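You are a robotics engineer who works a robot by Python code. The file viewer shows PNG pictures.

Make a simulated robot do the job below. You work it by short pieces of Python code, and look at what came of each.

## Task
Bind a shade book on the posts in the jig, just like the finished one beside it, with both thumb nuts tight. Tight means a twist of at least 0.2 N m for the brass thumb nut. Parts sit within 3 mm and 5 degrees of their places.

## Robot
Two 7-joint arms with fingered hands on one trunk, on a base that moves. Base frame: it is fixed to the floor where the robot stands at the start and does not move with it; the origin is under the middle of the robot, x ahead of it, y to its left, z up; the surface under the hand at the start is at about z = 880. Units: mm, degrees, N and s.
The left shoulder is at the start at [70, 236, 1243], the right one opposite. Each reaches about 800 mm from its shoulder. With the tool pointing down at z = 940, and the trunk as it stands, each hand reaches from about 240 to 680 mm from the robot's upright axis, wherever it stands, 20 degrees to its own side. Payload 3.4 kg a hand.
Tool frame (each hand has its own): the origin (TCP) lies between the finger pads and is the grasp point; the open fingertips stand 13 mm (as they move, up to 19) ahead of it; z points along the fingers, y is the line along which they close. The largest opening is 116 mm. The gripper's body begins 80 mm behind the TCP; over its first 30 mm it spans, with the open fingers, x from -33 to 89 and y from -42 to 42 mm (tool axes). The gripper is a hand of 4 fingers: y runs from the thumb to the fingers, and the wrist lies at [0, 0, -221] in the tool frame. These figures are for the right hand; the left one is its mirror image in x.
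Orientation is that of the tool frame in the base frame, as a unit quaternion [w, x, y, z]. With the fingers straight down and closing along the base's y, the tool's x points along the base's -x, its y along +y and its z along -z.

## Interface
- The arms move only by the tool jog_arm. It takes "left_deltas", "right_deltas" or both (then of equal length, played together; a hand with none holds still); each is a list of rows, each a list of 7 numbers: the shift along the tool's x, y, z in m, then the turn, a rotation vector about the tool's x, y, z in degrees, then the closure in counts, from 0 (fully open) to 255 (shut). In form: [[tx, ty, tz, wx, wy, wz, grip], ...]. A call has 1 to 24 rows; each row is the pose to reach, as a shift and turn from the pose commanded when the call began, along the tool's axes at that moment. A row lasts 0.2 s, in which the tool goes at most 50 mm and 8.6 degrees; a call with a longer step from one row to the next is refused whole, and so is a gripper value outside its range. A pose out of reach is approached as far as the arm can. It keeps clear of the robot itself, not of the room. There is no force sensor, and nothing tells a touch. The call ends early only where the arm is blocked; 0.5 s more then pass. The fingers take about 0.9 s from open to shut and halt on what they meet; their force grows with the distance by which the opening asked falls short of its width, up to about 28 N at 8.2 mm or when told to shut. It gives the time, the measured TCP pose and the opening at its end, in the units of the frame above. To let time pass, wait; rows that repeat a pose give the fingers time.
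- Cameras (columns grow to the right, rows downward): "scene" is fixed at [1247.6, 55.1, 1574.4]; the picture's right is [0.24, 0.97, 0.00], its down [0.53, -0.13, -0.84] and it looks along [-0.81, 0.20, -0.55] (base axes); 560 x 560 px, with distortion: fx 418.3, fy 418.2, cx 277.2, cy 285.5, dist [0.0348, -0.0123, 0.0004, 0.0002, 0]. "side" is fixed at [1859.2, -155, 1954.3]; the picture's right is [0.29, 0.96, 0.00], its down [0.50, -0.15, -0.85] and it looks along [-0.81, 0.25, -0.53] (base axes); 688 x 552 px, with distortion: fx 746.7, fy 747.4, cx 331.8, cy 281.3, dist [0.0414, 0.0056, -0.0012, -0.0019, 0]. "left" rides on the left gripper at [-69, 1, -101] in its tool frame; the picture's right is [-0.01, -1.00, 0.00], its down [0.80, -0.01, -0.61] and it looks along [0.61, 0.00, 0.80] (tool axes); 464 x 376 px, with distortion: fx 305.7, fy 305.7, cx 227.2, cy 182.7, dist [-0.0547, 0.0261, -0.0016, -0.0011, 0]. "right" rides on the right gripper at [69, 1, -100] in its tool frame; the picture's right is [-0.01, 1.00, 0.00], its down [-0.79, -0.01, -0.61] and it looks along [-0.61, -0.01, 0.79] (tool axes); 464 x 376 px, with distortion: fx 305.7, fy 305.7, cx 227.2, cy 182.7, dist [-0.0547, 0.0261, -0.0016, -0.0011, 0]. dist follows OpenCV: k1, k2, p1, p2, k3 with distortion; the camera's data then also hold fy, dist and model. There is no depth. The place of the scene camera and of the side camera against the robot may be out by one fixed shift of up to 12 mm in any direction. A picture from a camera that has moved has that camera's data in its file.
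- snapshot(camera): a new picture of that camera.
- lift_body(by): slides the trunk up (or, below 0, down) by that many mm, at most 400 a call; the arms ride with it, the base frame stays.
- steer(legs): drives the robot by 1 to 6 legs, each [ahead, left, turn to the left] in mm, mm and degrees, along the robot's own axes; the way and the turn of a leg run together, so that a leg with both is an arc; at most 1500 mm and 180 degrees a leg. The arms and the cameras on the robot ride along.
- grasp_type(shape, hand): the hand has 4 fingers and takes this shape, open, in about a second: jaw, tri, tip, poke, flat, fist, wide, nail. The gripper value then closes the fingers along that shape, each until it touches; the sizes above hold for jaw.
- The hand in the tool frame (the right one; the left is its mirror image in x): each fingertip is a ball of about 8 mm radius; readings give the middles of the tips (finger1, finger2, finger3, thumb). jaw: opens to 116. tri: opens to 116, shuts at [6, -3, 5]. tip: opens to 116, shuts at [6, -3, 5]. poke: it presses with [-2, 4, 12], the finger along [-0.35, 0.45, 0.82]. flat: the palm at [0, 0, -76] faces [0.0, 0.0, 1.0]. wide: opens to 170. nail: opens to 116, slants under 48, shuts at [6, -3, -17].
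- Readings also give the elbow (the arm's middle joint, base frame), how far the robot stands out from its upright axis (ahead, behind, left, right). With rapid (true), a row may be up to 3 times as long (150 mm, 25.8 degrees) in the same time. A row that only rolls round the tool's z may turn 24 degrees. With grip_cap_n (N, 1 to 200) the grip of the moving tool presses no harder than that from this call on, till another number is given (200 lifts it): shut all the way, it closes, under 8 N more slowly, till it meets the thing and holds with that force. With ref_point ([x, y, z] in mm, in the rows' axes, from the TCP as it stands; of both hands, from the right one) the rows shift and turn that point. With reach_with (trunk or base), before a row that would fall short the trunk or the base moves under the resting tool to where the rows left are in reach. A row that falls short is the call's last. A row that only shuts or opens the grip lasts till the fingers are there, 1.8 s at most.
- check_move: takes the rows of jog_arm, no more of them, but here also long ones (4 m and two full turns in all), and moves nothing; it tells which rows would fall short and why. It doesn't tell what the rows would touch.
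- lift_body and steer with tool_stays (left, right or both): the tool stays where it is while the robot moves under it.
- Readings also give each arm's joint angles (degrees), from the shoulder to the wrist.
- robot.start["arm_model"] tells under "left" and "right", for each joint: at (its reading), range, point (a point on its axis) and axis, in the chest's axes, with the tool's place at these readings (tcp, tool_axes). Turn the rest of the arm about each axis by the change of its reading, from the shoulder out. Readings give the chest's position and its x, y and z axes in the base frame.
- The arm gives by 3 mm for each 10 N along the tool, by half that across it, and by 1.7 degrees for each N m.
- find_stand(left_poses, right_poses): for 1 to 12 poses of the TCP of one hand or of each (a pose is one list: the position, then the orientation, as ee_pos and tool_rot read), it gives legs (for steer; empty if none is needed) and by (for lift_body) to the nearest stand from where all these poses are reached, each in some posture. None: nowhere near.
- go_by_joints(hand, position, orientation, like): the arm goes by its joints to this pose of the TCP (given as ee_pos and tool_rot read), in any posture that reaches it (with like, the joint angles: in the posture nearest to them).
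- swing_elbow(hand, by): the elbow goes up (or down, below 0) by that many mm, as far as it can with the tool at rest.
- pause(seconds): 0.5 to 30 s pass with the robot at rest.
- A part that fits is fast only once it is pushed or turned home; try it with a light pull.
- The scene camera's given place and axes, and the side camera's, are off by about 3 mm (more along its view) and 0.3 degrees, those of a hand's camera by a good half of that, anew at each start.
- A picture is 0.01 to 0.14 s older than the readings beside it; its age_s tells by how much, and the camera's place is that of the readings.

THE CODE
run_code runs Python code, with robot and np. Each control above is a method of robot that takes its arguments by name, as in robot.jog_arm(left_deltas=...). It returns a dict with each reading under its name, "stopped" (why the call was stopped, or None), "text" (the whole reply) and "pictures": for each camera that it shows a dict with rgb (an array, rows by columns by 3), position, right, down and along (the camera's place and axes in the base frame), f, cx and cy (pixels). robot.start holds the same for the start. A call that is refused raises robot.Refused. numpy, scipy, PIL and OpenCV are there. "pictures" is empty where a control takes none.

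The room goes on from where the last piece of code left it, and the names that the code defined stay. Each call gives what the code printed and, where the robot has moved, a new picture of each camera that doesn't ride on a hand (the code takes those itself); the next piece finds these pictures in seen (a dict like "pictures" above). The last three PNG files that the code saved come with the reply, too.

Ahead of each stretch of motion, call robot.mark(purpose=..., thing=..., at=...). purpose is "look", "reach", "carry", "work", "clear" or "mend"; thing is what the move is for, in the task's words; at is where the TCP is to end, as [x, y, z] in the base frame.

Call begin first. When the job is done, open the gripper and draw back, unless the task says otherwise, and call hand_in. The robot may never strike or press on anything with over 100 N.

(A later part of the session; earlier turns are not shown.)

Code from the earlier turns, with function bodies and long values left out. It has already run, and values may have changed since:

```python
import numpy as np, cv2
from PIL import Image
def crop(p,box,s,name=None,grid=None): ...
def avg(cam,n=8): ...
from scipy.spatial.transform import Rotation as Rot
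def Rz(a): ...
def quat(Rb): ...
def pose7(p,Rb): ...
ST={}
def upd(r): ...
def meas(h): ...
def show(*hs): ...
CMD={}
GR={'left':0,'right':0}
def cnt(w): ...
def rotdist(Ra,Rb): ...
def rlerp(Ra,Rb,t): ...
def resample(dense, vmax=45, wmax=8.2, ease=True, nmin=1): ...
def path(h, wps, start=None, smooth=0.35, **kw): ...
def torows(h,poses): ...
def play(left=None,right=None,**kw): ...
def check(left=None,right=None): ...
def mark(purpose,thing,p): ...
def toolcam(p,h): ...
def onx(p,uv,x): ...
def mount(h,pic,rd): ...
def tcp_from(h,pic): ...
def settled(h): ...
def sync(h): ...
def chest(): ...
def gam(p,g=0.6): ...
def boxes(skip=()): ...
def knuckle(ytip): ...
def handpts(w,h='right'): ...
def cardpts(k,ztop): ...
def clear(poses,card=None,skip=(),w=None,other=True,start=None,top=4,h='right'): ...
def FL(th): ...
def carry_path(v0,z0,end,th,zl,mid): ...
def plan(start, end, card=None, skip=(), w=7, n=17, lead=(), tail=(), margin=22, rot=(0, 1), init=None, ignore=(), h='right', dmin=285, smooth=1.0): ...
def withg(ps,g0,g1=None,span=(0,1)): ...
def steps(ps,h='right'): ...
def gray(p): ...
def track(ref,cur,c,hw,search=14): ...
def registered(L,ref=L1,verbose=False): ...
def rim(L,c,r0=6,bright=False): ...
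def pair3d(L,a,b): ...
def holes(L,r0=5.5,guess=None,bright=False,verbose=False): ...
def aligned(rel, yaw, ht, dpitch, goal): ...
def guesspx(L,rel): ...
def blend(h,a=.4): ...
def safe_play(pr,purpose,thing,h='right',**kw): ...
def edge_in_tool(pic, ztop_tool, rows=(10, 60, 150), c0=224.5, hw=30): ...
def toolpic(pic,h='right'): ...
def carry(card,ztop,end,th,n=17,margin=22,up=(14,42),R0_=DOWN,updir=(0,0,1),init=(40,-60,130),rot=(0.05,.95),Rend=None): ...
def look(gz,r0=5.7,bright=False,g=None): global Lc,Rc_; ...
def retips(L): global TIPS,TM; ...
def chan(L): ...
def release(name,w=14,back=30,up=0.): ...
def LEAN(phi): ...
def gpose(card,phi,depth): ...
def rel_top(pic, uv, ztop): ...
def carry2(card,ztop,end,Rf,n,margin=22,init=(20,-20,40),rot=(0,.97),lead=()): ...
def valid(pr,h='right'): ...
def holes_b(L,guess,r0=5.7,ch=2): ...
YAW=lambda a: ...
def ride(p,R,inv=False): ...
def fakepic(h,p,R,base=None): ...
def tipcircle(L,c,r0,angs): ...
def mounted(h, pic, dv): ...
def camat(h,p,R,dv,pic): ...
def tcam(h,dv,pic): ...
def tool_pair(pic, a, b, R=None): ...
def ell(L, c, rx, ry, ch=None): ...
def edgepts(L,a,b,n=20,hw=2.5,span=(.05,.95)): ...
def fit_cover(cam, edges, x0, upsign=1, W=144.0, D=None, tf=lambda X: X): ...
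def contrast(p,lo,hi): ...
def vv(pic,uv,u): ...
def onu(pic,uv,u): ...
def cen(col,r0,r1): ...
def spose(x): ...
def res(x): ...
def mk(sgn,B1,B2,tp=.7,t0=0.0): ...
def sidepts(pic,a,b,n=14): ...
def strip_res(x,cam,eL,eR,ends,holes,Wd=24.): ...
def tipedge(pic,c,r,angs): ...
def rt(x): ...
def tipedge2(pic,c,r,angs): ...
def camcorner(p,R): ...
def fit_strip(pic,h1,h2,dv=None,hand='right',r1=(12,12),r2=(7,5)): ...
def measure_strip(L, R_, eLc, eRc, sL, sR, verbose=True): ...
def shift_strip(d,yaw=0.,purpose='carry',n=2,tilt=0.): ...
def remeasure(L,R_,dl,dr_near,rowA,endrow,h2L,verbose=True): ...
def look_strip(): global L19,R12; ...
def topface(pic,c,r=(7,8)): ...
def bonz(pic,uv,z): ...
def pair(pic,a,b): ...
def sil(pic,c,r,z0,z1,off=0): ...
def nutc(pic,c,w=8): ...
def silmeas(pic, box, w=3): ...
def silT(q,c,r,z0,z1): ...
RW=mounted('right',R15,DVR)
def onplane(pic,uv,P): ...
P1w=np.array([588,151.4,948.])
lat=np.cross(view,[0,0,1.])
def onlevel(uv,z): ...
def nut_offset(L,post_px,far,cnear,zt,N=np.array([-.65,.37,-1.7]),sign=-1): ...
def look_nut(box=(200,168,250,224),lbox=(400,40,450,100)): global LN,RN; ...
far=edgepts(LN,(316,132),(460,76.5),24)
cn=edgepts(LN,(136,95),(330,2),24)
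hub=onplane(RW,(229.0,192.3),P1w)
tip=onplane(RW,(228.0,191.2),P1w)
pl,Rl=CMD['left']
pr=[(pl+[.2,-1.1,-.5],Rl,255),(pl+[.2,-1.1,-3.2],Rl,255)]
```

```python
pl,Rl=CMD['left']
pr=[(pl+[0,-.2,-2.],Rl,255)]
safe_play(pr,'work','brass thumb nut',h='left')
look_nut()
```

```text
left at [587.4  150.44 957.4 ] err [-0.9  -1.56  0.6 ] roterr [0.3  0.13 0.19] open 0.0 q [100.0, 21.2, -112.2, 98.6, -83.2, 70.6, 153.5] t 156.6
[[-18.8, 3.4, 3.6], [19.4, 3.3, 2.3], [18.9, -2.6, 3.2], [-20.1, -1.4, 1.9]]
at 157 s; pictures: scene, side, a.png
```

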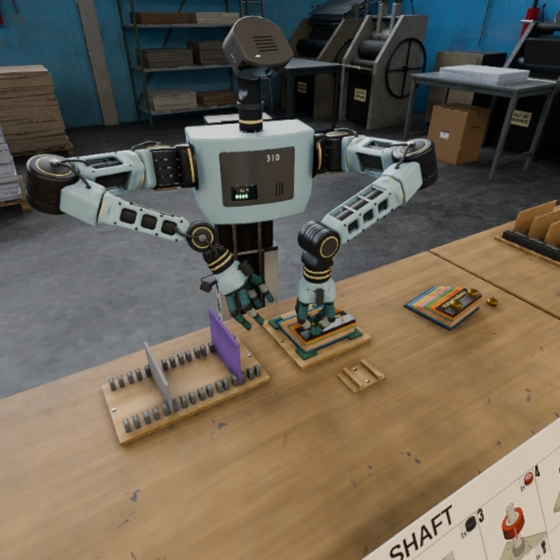

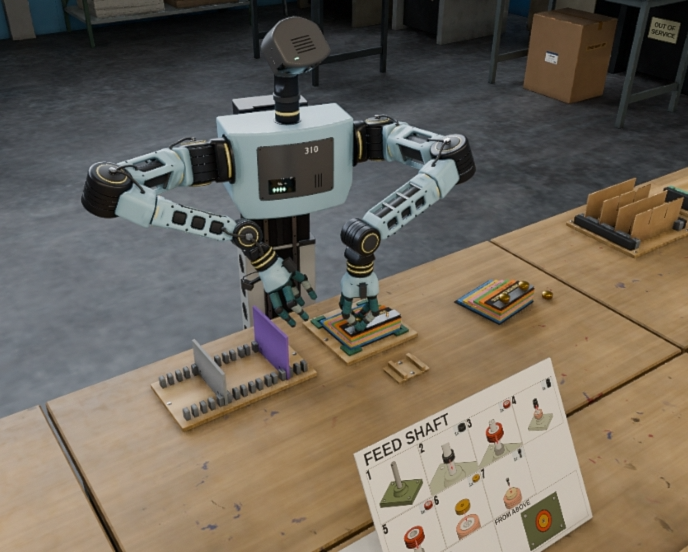

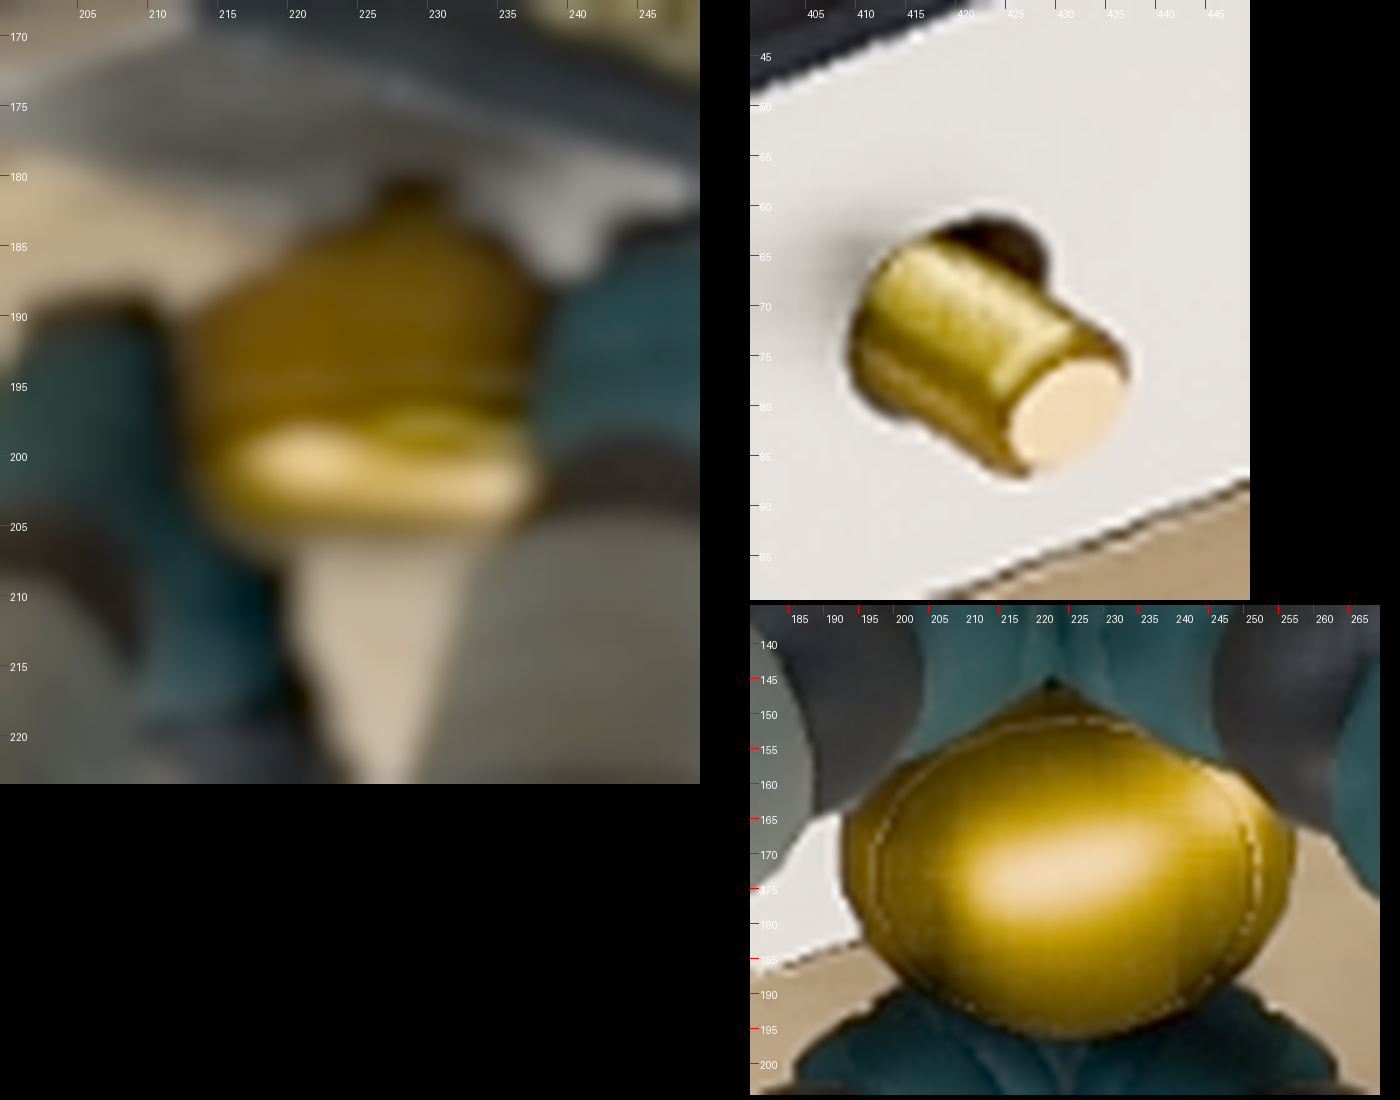

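```python
def twist(dang,dz=0.,step=20.,g=255,purpose='work',dxy=(0,0),**kw):
    pl,Rl=CMD['left']; n=int(np.ceil(abs(dang)/step)); w=np.ones(n+1); w[0]=.55; w[-1]=.45; t=np.cumsum(w)/w.sum()
    pr=[(pl+np.array([dxy[0],dxy[1],dz])*s,Rz(dang*s)@Rl,g) for s in t]
    mark(purpose,'brass thumb nut',pr[-1][0])
    # rows as explicit rolls so that turns over 180 degrees keep their sense
    rows=[[float(x) for x in Rl.T@(p-pl)/1000]+[0.,0.,float(-dang*s),int(round(g))] for (p,R,g_),s in zip(pr,t)]
    r=upd(robot.jog_arm(left_deltas=rows,**kw)); CMD['left']=pr[-1][:2]; GR['left']=g
    p,R=meas('left'); print(r['stopped'],'at',p,'err',p-CMD['left'][0],'roterr',np.degrees(Rot.from_matrix(R@CMD['left'][1].T).as_rotvec()),'open',ST['left_opening'],'q',ST['left_joint angles'],'t',ST['t']); return r
try:
    twist(-90,-2.2,step=18)
except robot.Refused as e: print('refused',e)
look_nut()
```

```text
None at [588.54 150.41 956.8 ] err [ 0.24 -1.59  2.2 ] roterr [ 0.31  0.14 -0.18] open 0.0 q [97.5, 21.8, -109.5, 98.2, -85.3, 72.8, 63.3] t 158.2
[[-18.8, 3.4, 3.6], [19.4, 3.3, 2.3], [19.2, -3.2, 3.9], [-20.1, -1.4, 1.9]]
at 158 s; pictures: scene, side, a.png
```

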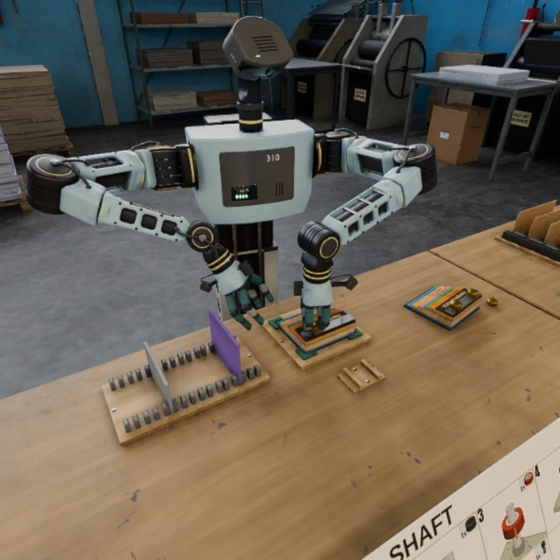

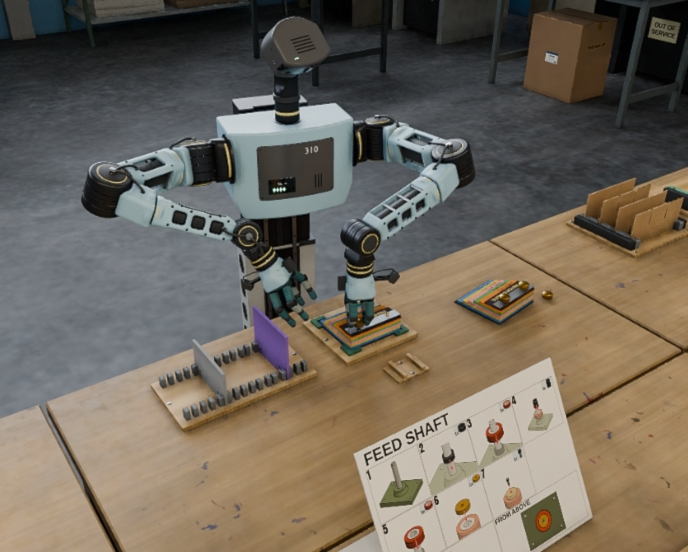

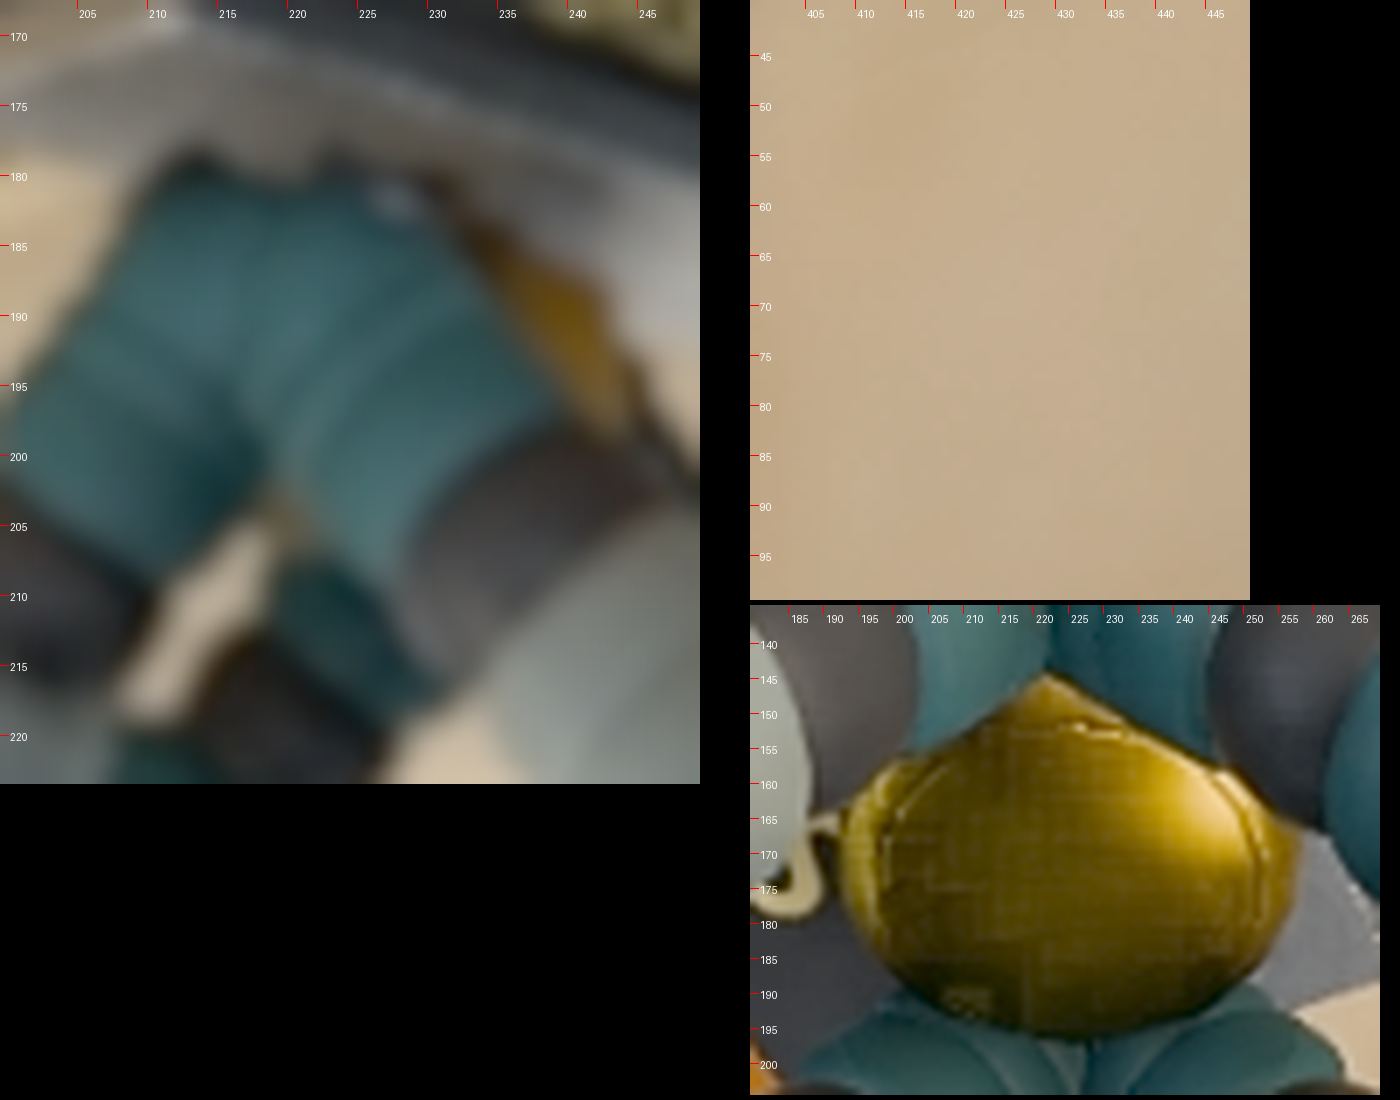

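```python
twist(-90,-0.3,step=20)
look_nut()
```

```text
None at [588.33 150.05 956.6 ] err [ 0.03 -1.95  2.3 ] roterr [0.3  0.13 0.08] open 0.0 q [95.2, 22.2, -107.4, 98.1, -87.3, 74.4, -26.3] t 159.8
[[-18.8, 3.4, 3.6], [19.4, 3.3, 2.3], [19.2, -3.2, 3.9], [-20.1, -1.4, 1.9]]
at 160 s; pictures: scene, side, a.png
```

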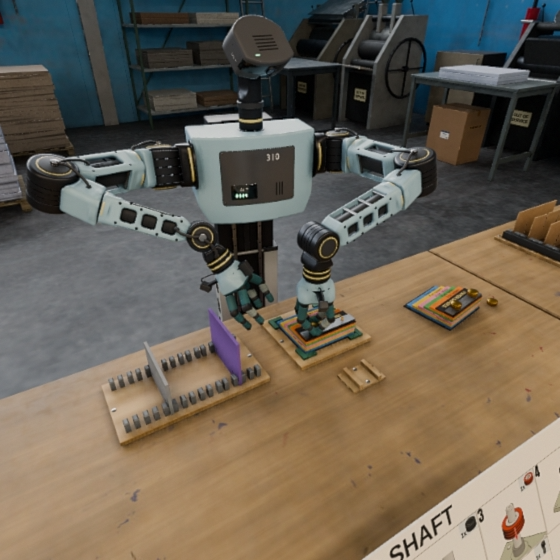

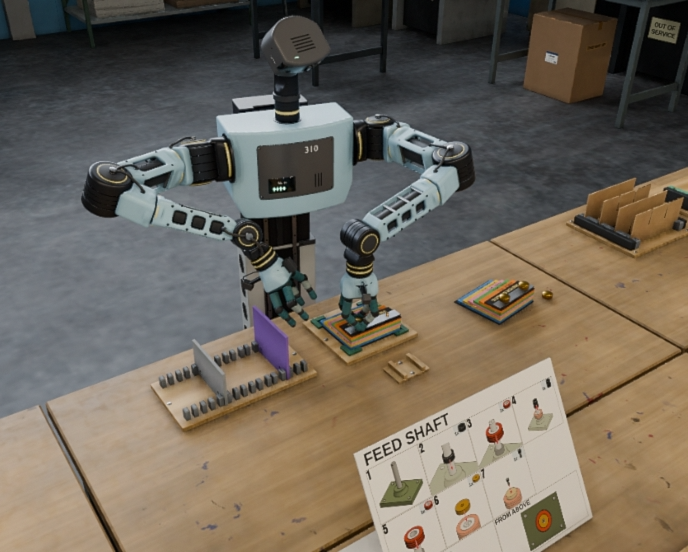

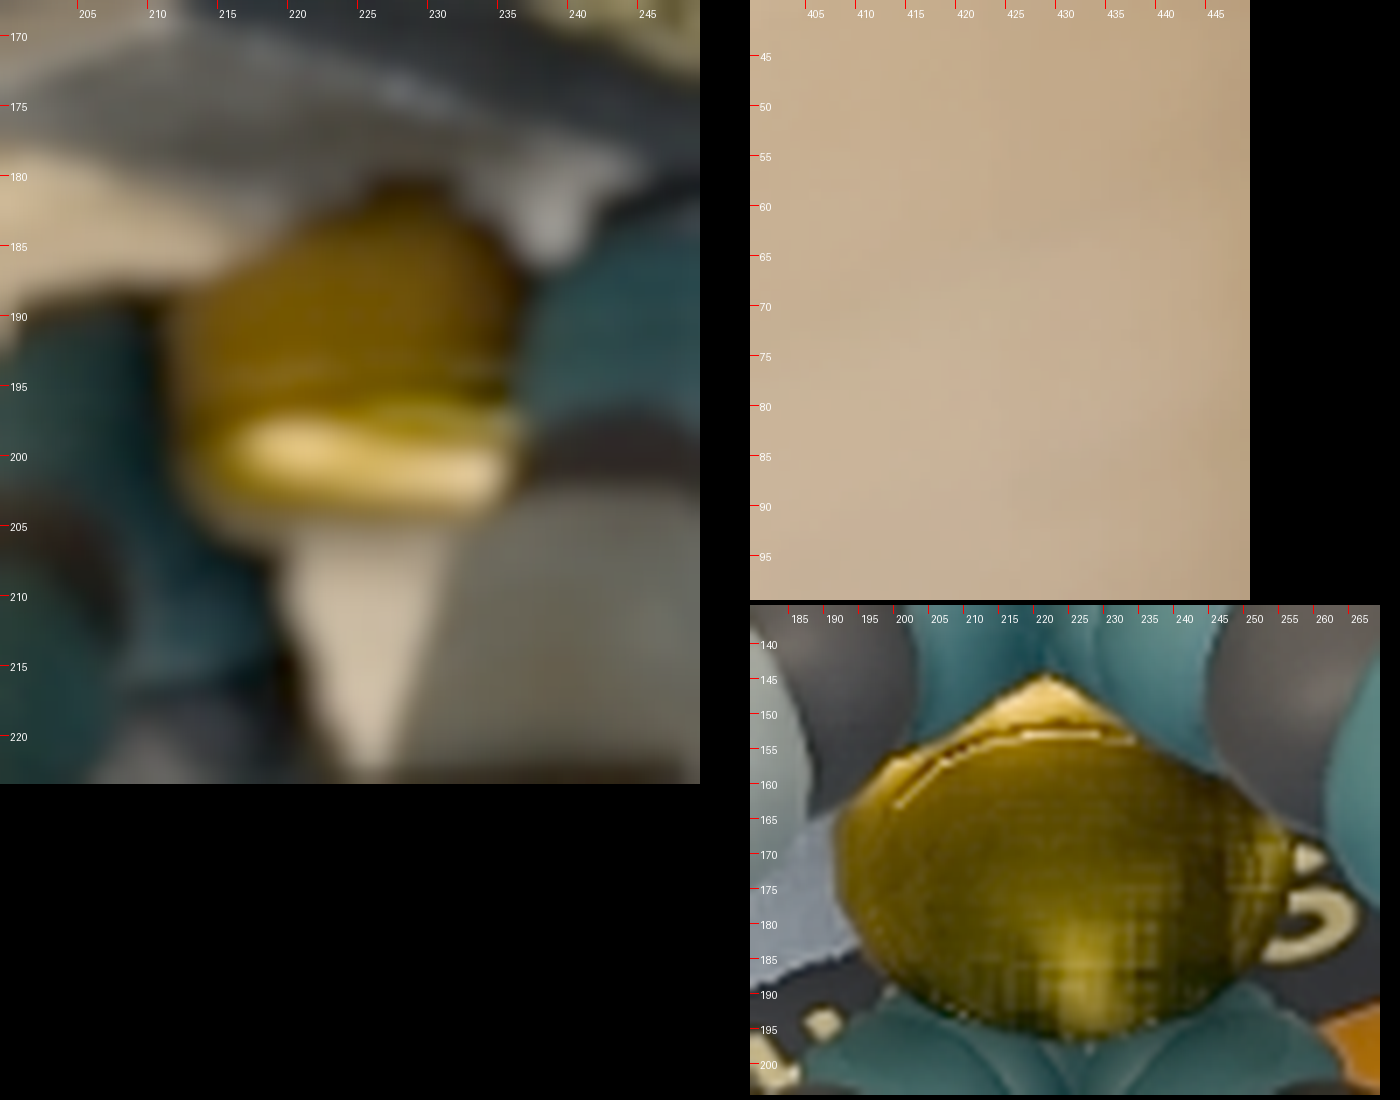

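```python
HIST=[('180',RN,LN)]
txt=robot.check_move(left_deltas=[[0,0,0,0,0,a,255] for a in (45,90,135)])['text']; print(txt)
if txt.startswith('every row'):
    twist(-135,-0.3,step=22)
    look_nut(); HIST.append(('315',RN,LN))
```

```text
every row is in reach
left fingertips at the last pose, as now bent (base frame): [[506.0, 302.0, 950.0], [536.0, 325.0, 951.0], [533.0, 330.0, 950.0], [503.0, 306.0, 952.0]]
None at [588.75 152.12 955.8 ] err [0.45 0.12 1.8 ] roterr [-0.23 -0.12 -0.28] open 0.0 q [93.4, 23.2, -105.9, 98.6, -89.2, 74.8, -161.5] t 161.8
[[-18.8, 3.4, 3.6], [19.4, 3.3, 2.3], [19.2, -3.2, 3.9], [-20.1, -1.4, 1.9]]
at 162 s; pictures: scene, side, a.png
```

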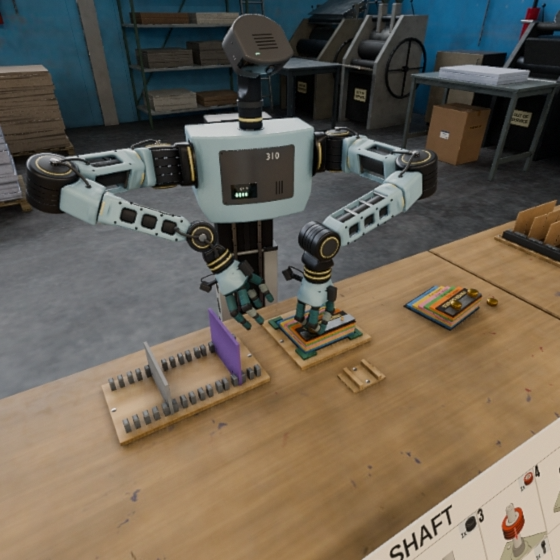

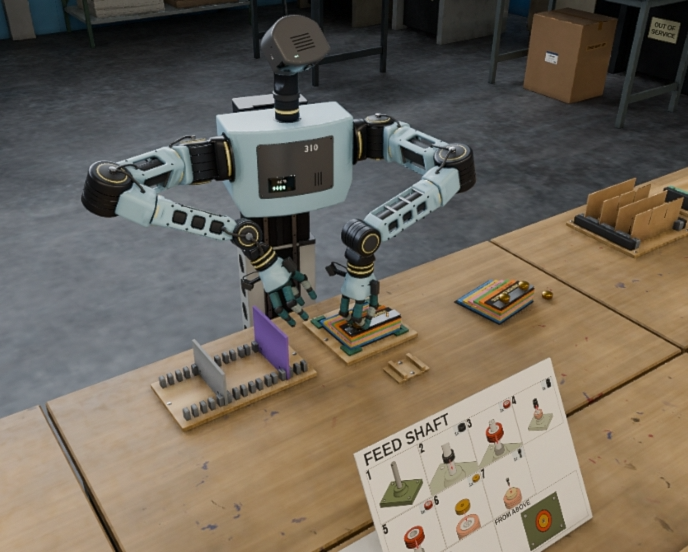

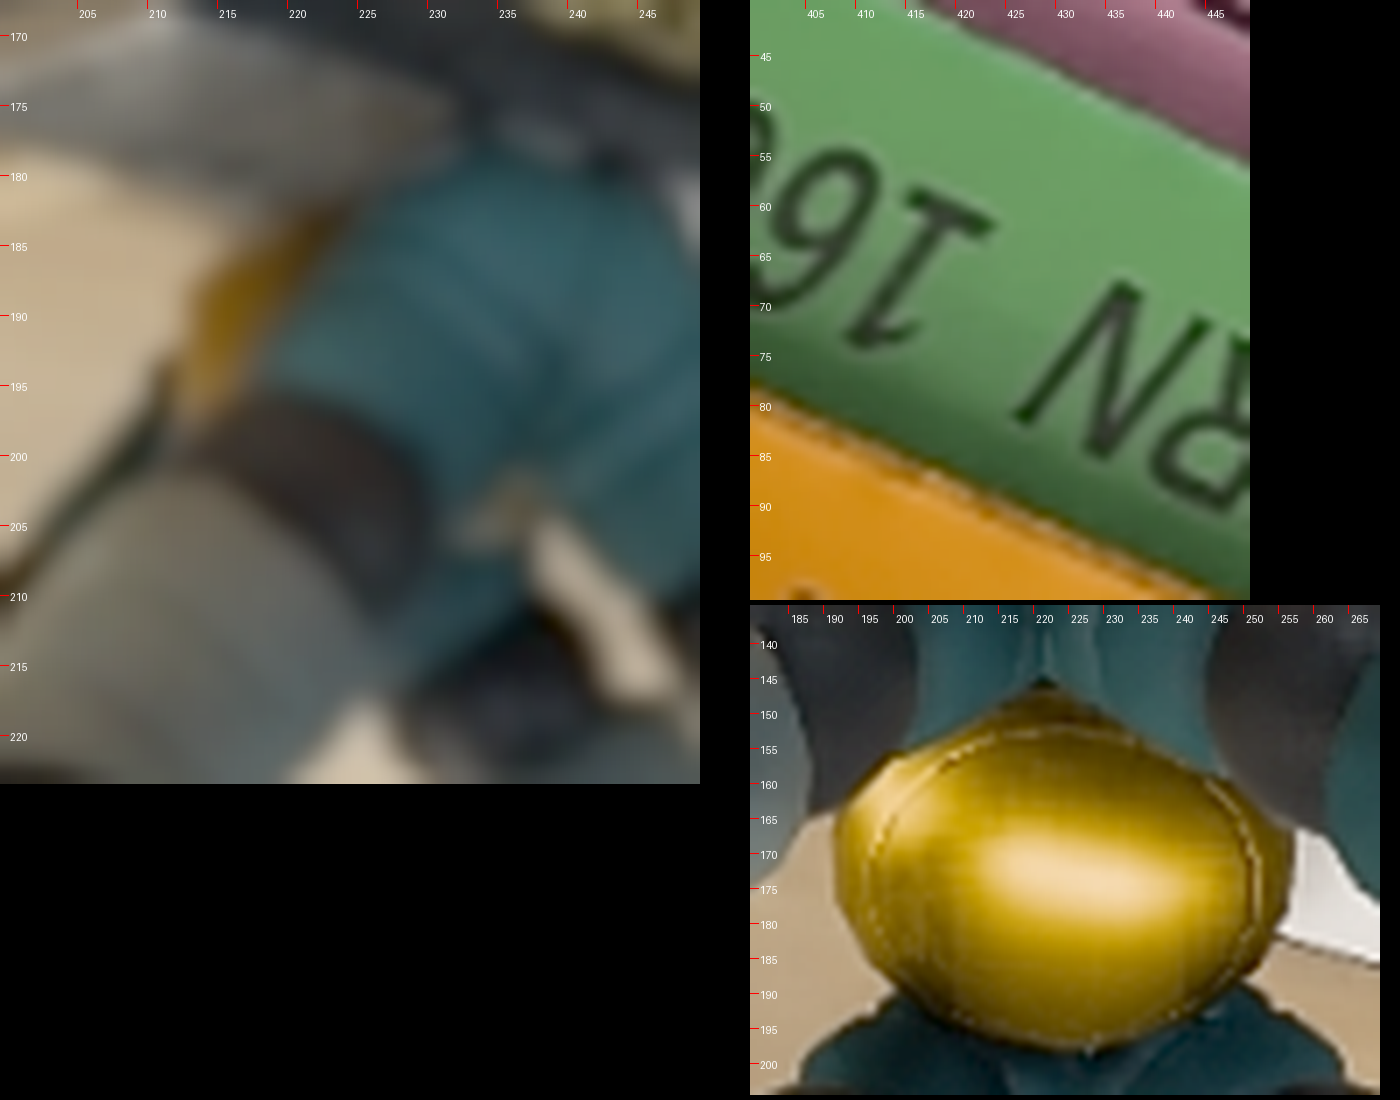

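```python
def rewind(dang,dz=0.,w=22,step=23.,dxy=(0,0)):
    pl,Rl=CMD['left']; n=int(np.ceil(abs(dang)/step)); ww=np.ones(n+1); ww[0]=.55; ww[-1]=.45; t=np.cumsum(ww)/ww.sum(); g=int(round(cnt(w)))
    d=np.array([dxy[0],dxy[1],dz],float); sh=[float(x) for x in Rl.T@d/1000]
    rows=[[x*.6 for x in sh]+[0.,0.,0.,g]]+[sh+[0.,0.,float(-dang*s),g] for s in t]
    mark('work','brass thumb nut',pl+d)
    r=upd(robot.jog_arm(left_deltas=rows)); CMD['left']=(pl+d,Rz(dang)@Rl); GR['left']=g
    p,R=meas('left'); print(r['stopped'],'at',p,'err',p-CMD['left'][0],'roterr',np.degrees(Rot.from_matrix(R@CMD['left'][1].T).as_rotvec()),'open',ST['left_opening'],'q',ST['left_joint angles'],'t',ST['t']); return r
rewind(320,2.9)
look_nut(lbox=(400,40,464,100)); HIST.append(('open1',RN,LN))
```

```text
None at [588.52 151.04 957.2 ] err [ 0.22 -0.96  0.3 ] roterr [ 0.29 -0.22  0.24] open 21.7 q [97.1, 21.9, -109.3, 98.4, -85.9, 72.9, 158.9] t 165.6
[[-18.6, 19.6, 5.5], [18.5, 18.7, 5.5], [19.2, -18.8, 4.7], [-18.8, -19.3, 5.0]]
at 166 s; pictures: scene, side, a.png
```

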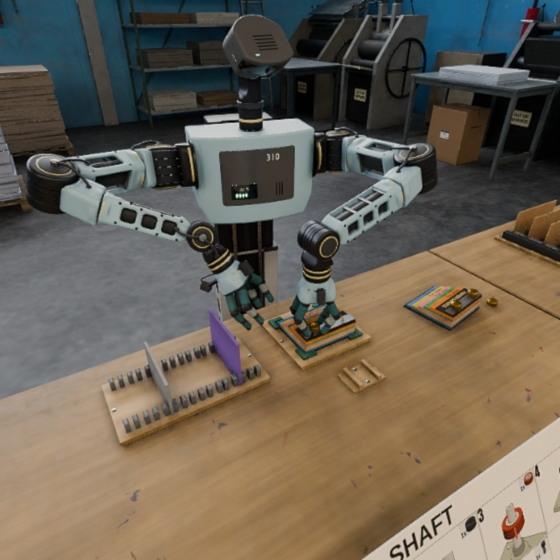

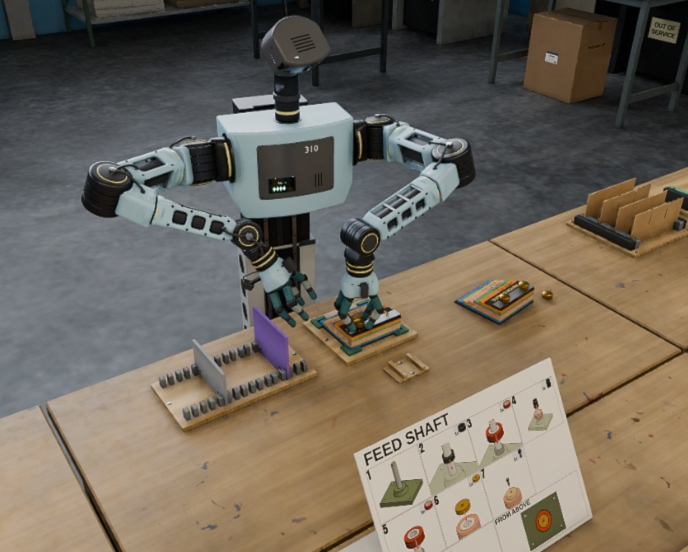

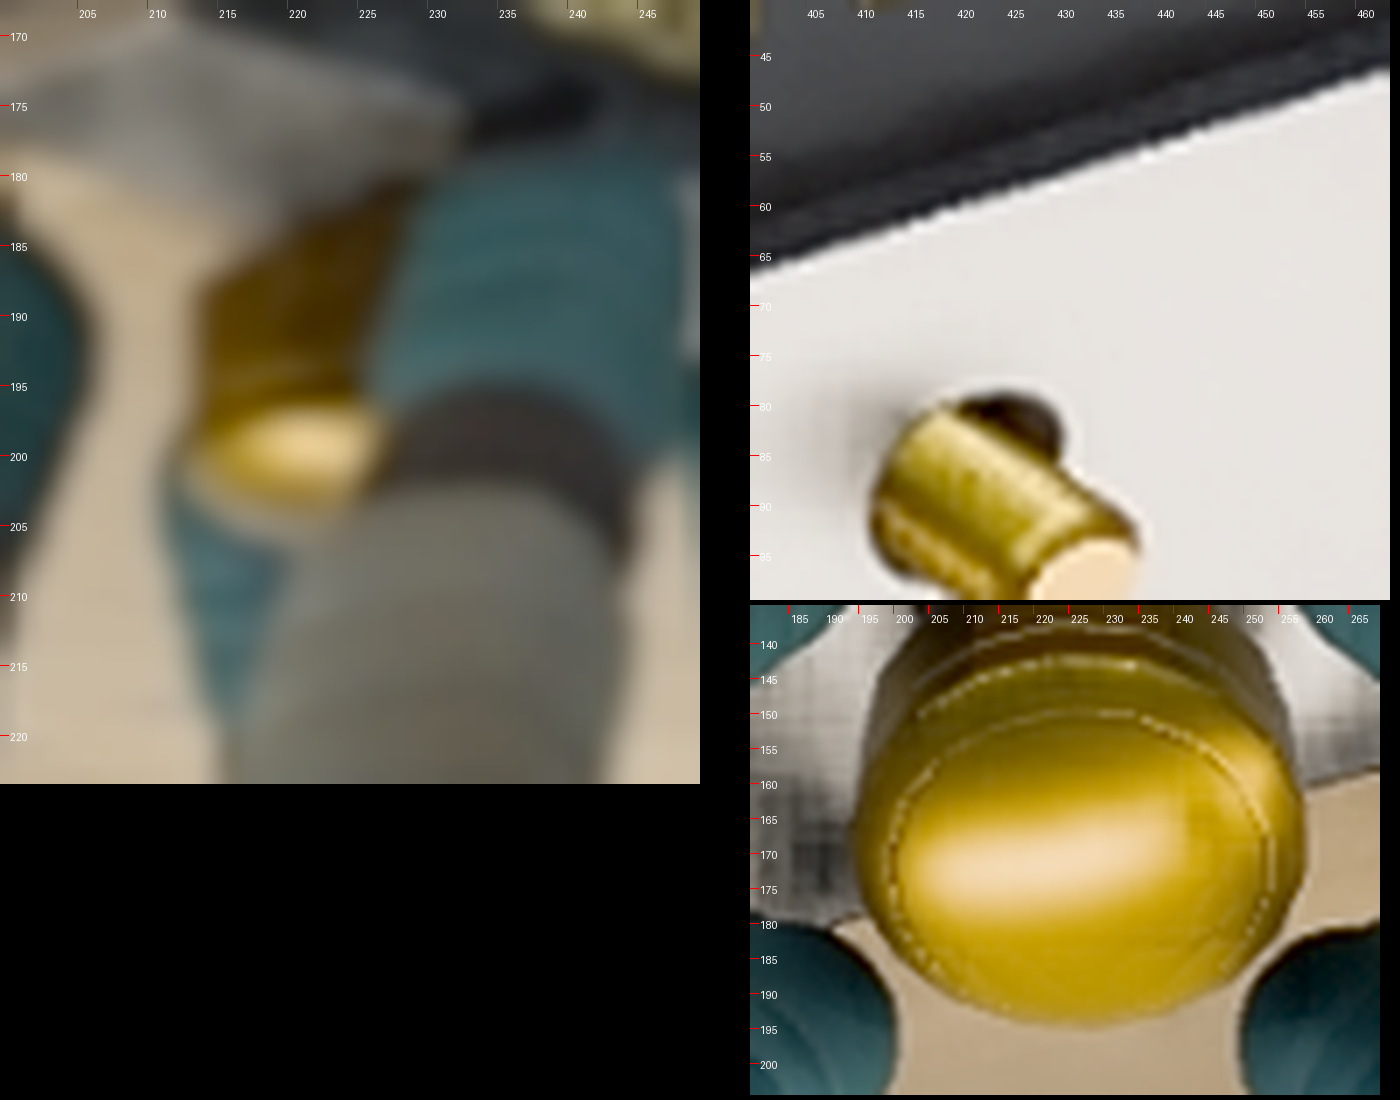

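```python
def regrip(d=(0,0,0)):
    pl,Rl=CMD['left']; mark('work','brass thumb nut',pl+d); play(left=[(pl+np.array(d,float),Rl,255)])
regrip()
look_nut(lbox=(400,55,464,115)); HIST.append(('closed2',RN,LN))
```

```text
left at [589.2  151.88 955.4 ] err [ 0.9  -0.12 -1.5 ] roterr [0.25 0.04 0.12] open 0.0 q [97.0, 22.0, -109.3, 98.5, -86.0, 72.8, 158.7] t 167.6
[[-18.3, 4.8, 4.8], [18.4, 4.7, 3.5], [18.6, -4.4, 2.6], [-18.3, -3.7, 2.8]]
at 168 s; pictures: scene, side, a.png
```

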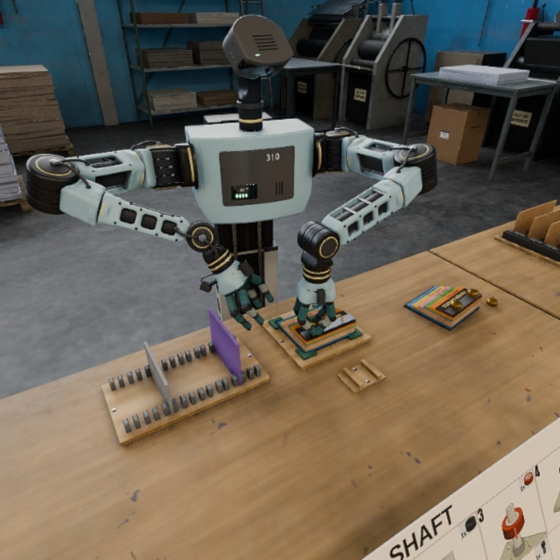

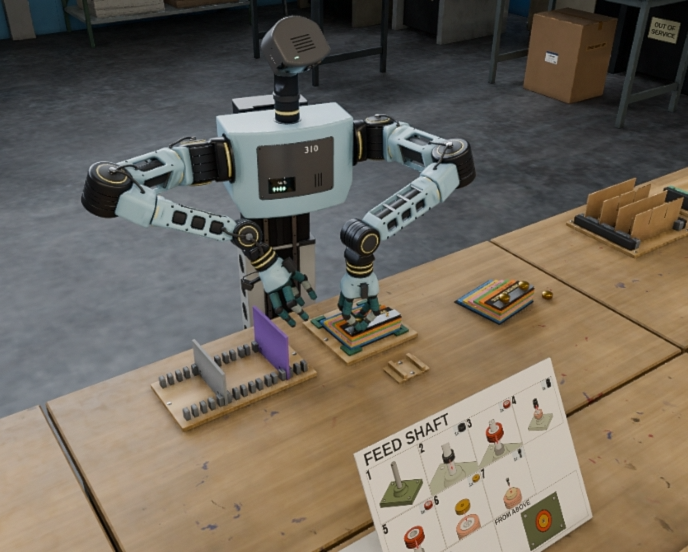

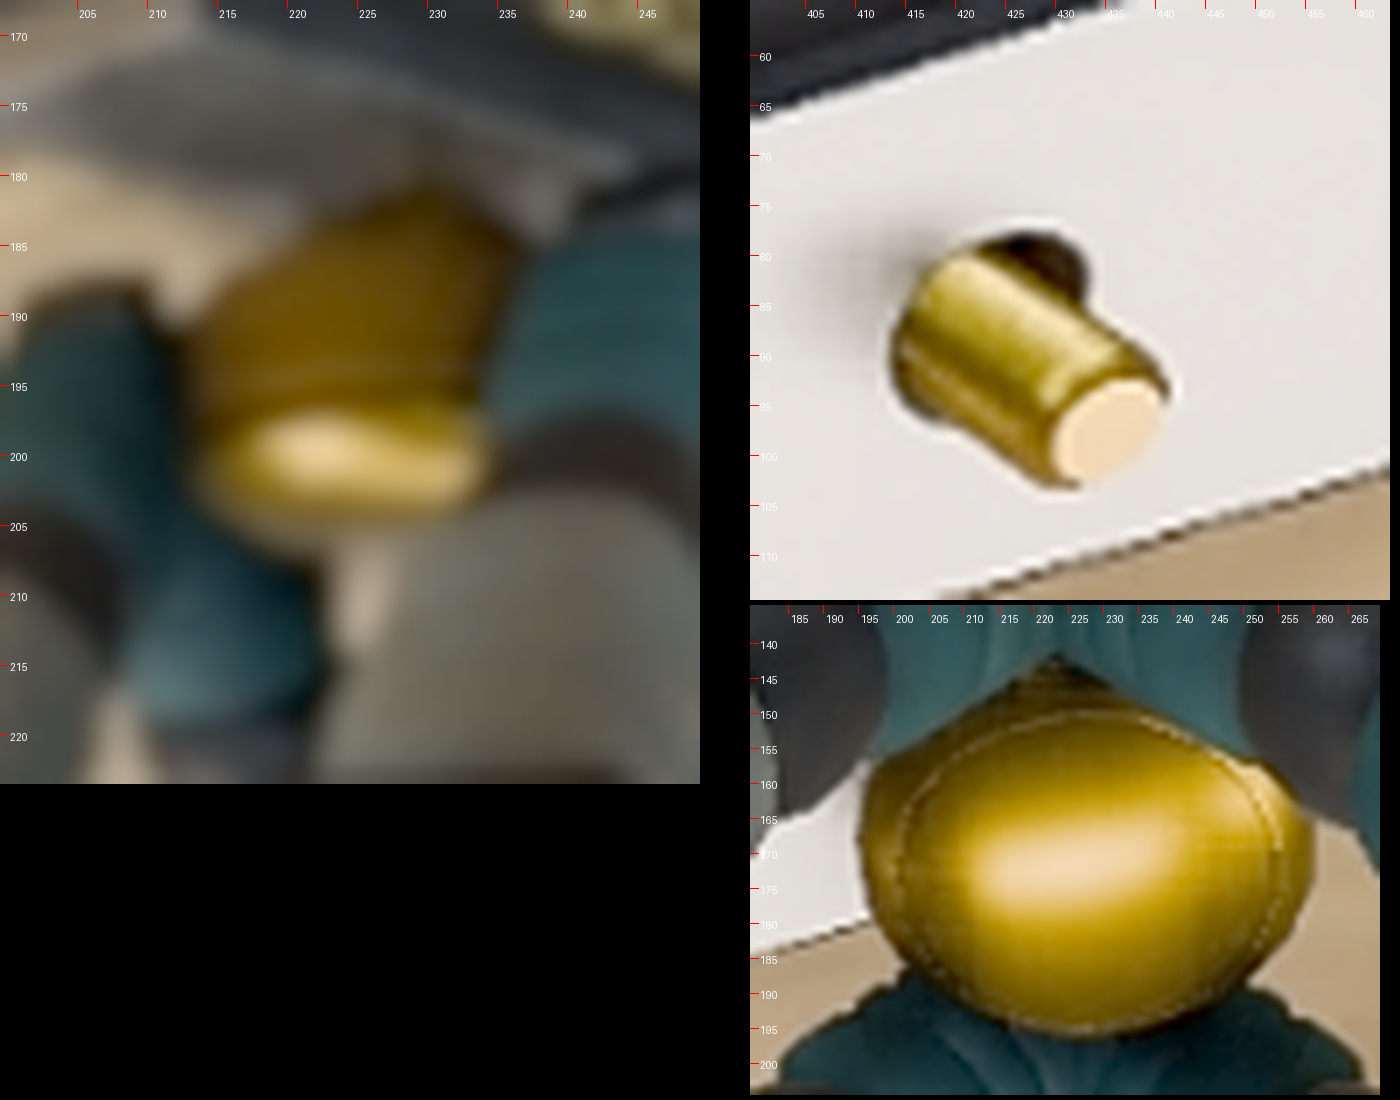

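```python
twist(-185,-1.8,step=22)
look_nut(); HIST.append(('s2_185',RN,LN))
def prof(pic,cols,r0,r1): return pic['rgb'][r0:r1,cols[0]:cols[1]].astype(float).mean(1)
for nm,R_,L_ in HIST:
    p=prof(R_,(222,228),195,212); e=prof(R_,(255,270),168,186)
    print(nm,np.round(p[:,0]).astype(int))
```

```text
None at [589.18 152.51 956.6 ] err [0.88 0.51 1.5 ] roterr [ 0.3   0.13 -0.05] open 0.0 q [93.8, 22.6, -106.4, 98.0, -88.6, 75.0, -26.6] t 170.1
[[-18.9, 5.8, 4.7], [18.4, 4.7, 3.5], [18.6, -4.4, 2.6], [-18.3, -3.7, 2.8]]
180 [ 70  76  98 135 173 192 184 158 120  93  92 106 123 140 155 164 168]
315 [22 18 15 14 14 15 15 15 14 14 15 16 18 21 24 26 30]
open1 [ 36  52  93 134 155 148 120  91  78  76  76  73  71  70  71  70  69]
closed2 [ 63  64  93 142 186 204 191 157 115  86  78  80  82  83  86  89  89]
s2_185 [ 74 104 146 186 205 191 150 106  86  89 101 116 127 134 140 146 148]
at 170 s; pictures: scene, side, a.png
```

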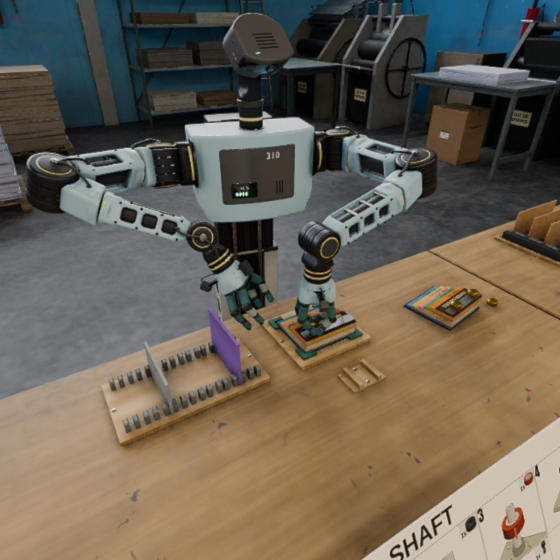

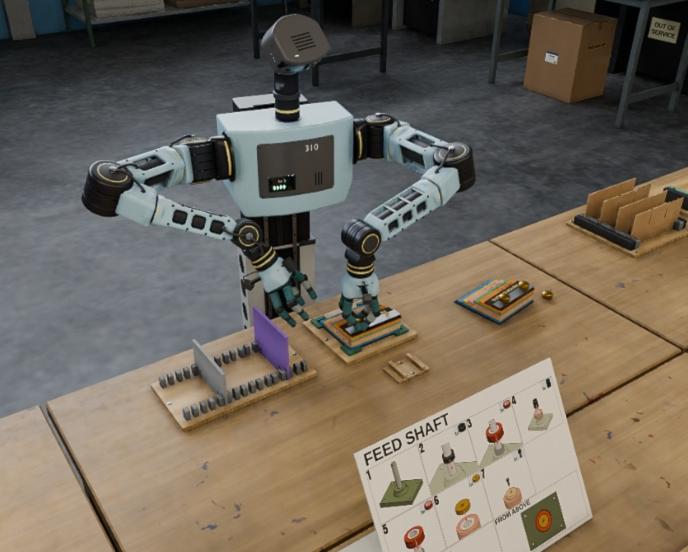

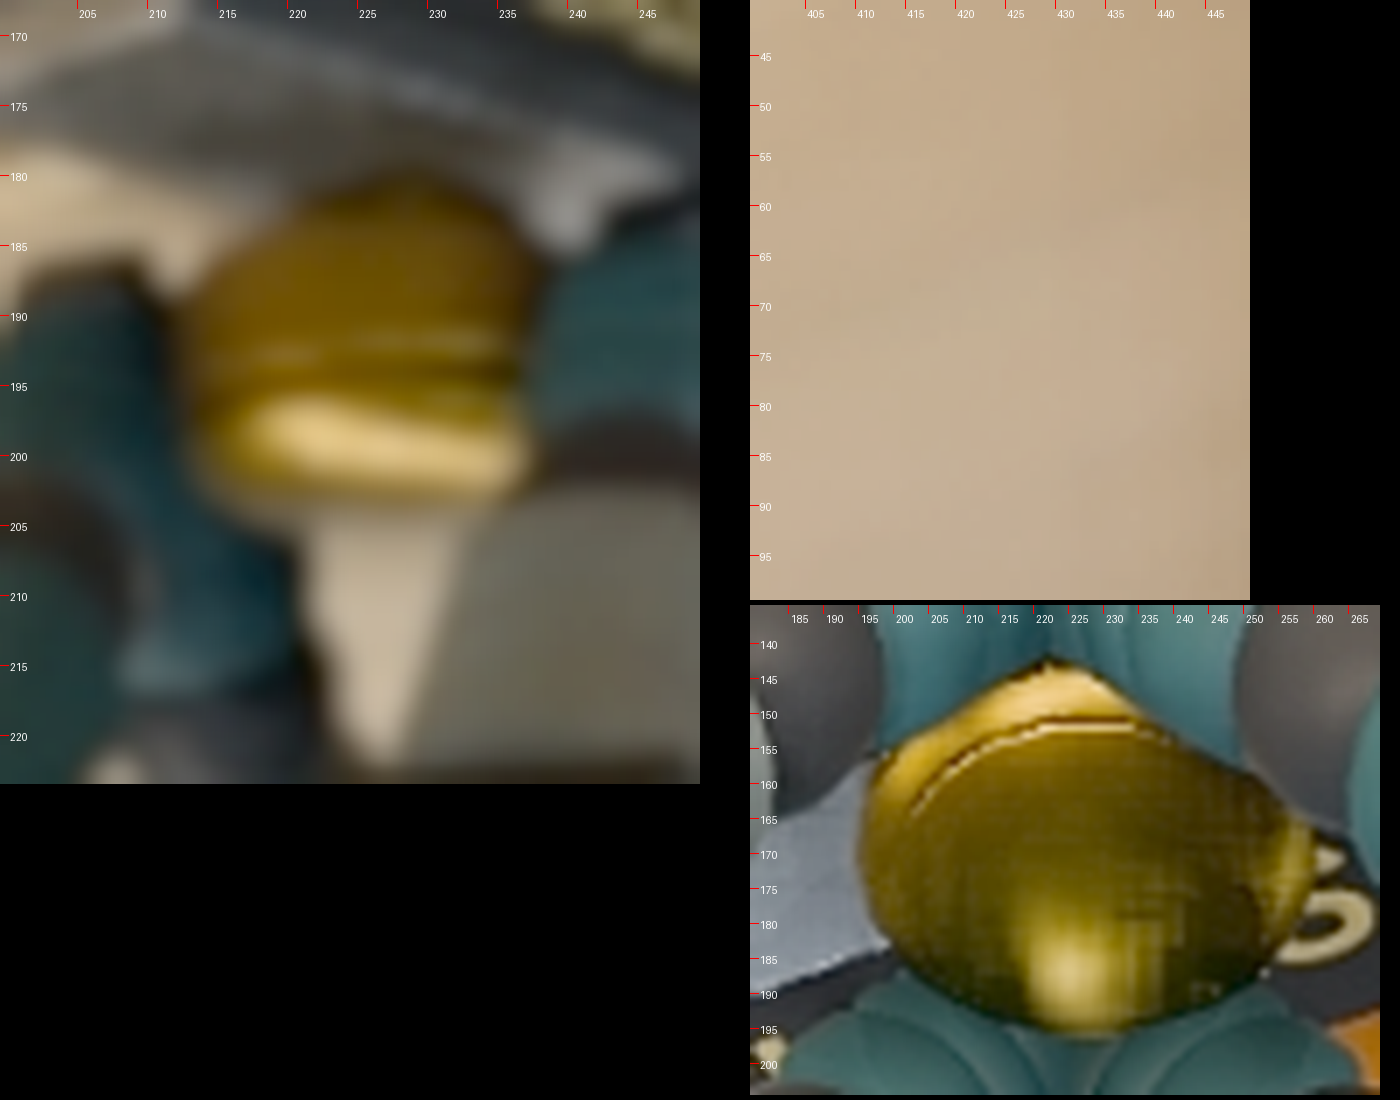

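```python
twist(-135,-0.4,step=22)
rewind(320,1.8)
regrip((0,0,-1.0))
twist(-185,-1.2,step=22)
look_nut(); HIST.append(('s3_185',RN,LN))
for nm,R_,L_ in HIST[-2:]+HIST[:1]:
    p=prof(R_,(222,228),193,212); print(nm,np.round(p[:,0]).astype(int))
```

```text
None at [587.65 149.21 955.6 ] err [-0.65 -2.79  0.9 ] roterr [-0.12  0.11  0.08] open 0.0 q [93.2, 23.1, -105.3, 98.5, -89.3, 75.5, -161.2] t 172.2
None at [587.65 151.93 956.4 ] err [-0.65 -0.07 -0.1 ] roterr [ 0.33 -0.11  0.01] open 21.3 q [96.6, 21.9, -109.3, 98.5, -86.4, 72.7, 158.7] t 176.5
left at [587.99 152.04 955.2 ] err [-0.31  0.04 -0.3 ] roterr [ 0.36 -0.   -0.11] open 0.1 q [96.4, 21.9, -109.4, 98.3, -86.5, 72.6, 158.6] t 178.4
None at [587.69 152.44 955.2 ] err [-0.61  0.44  0.9 ] roterr [ 0.26  0.03 -0.05] open 0.1 q [94.6, 22.5, -107.1, 98.4, -88.2, 74.3, -26.3] t 181.0
[[-18.9, 5.2, 4.4], [19.0, 1.5, 2.3], [19.3, -4.7, 2.7], [-20.3, -0.3, 1.4]]
s2_185 [ 71  66  74 104 146 186 205 191 150 106  86  89 101 116 127 134 140 146 148]
s3_185 [ 72  92 130 171 197 193 158 112  84  80  91 106 117 123 128 134 136 131 121]
180 [ 70  72  70  76  98 135 173 192 184 158 120  93  92 106 123 140 155 164 168]
at 181 s; pictures: scene, side, a.png
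```

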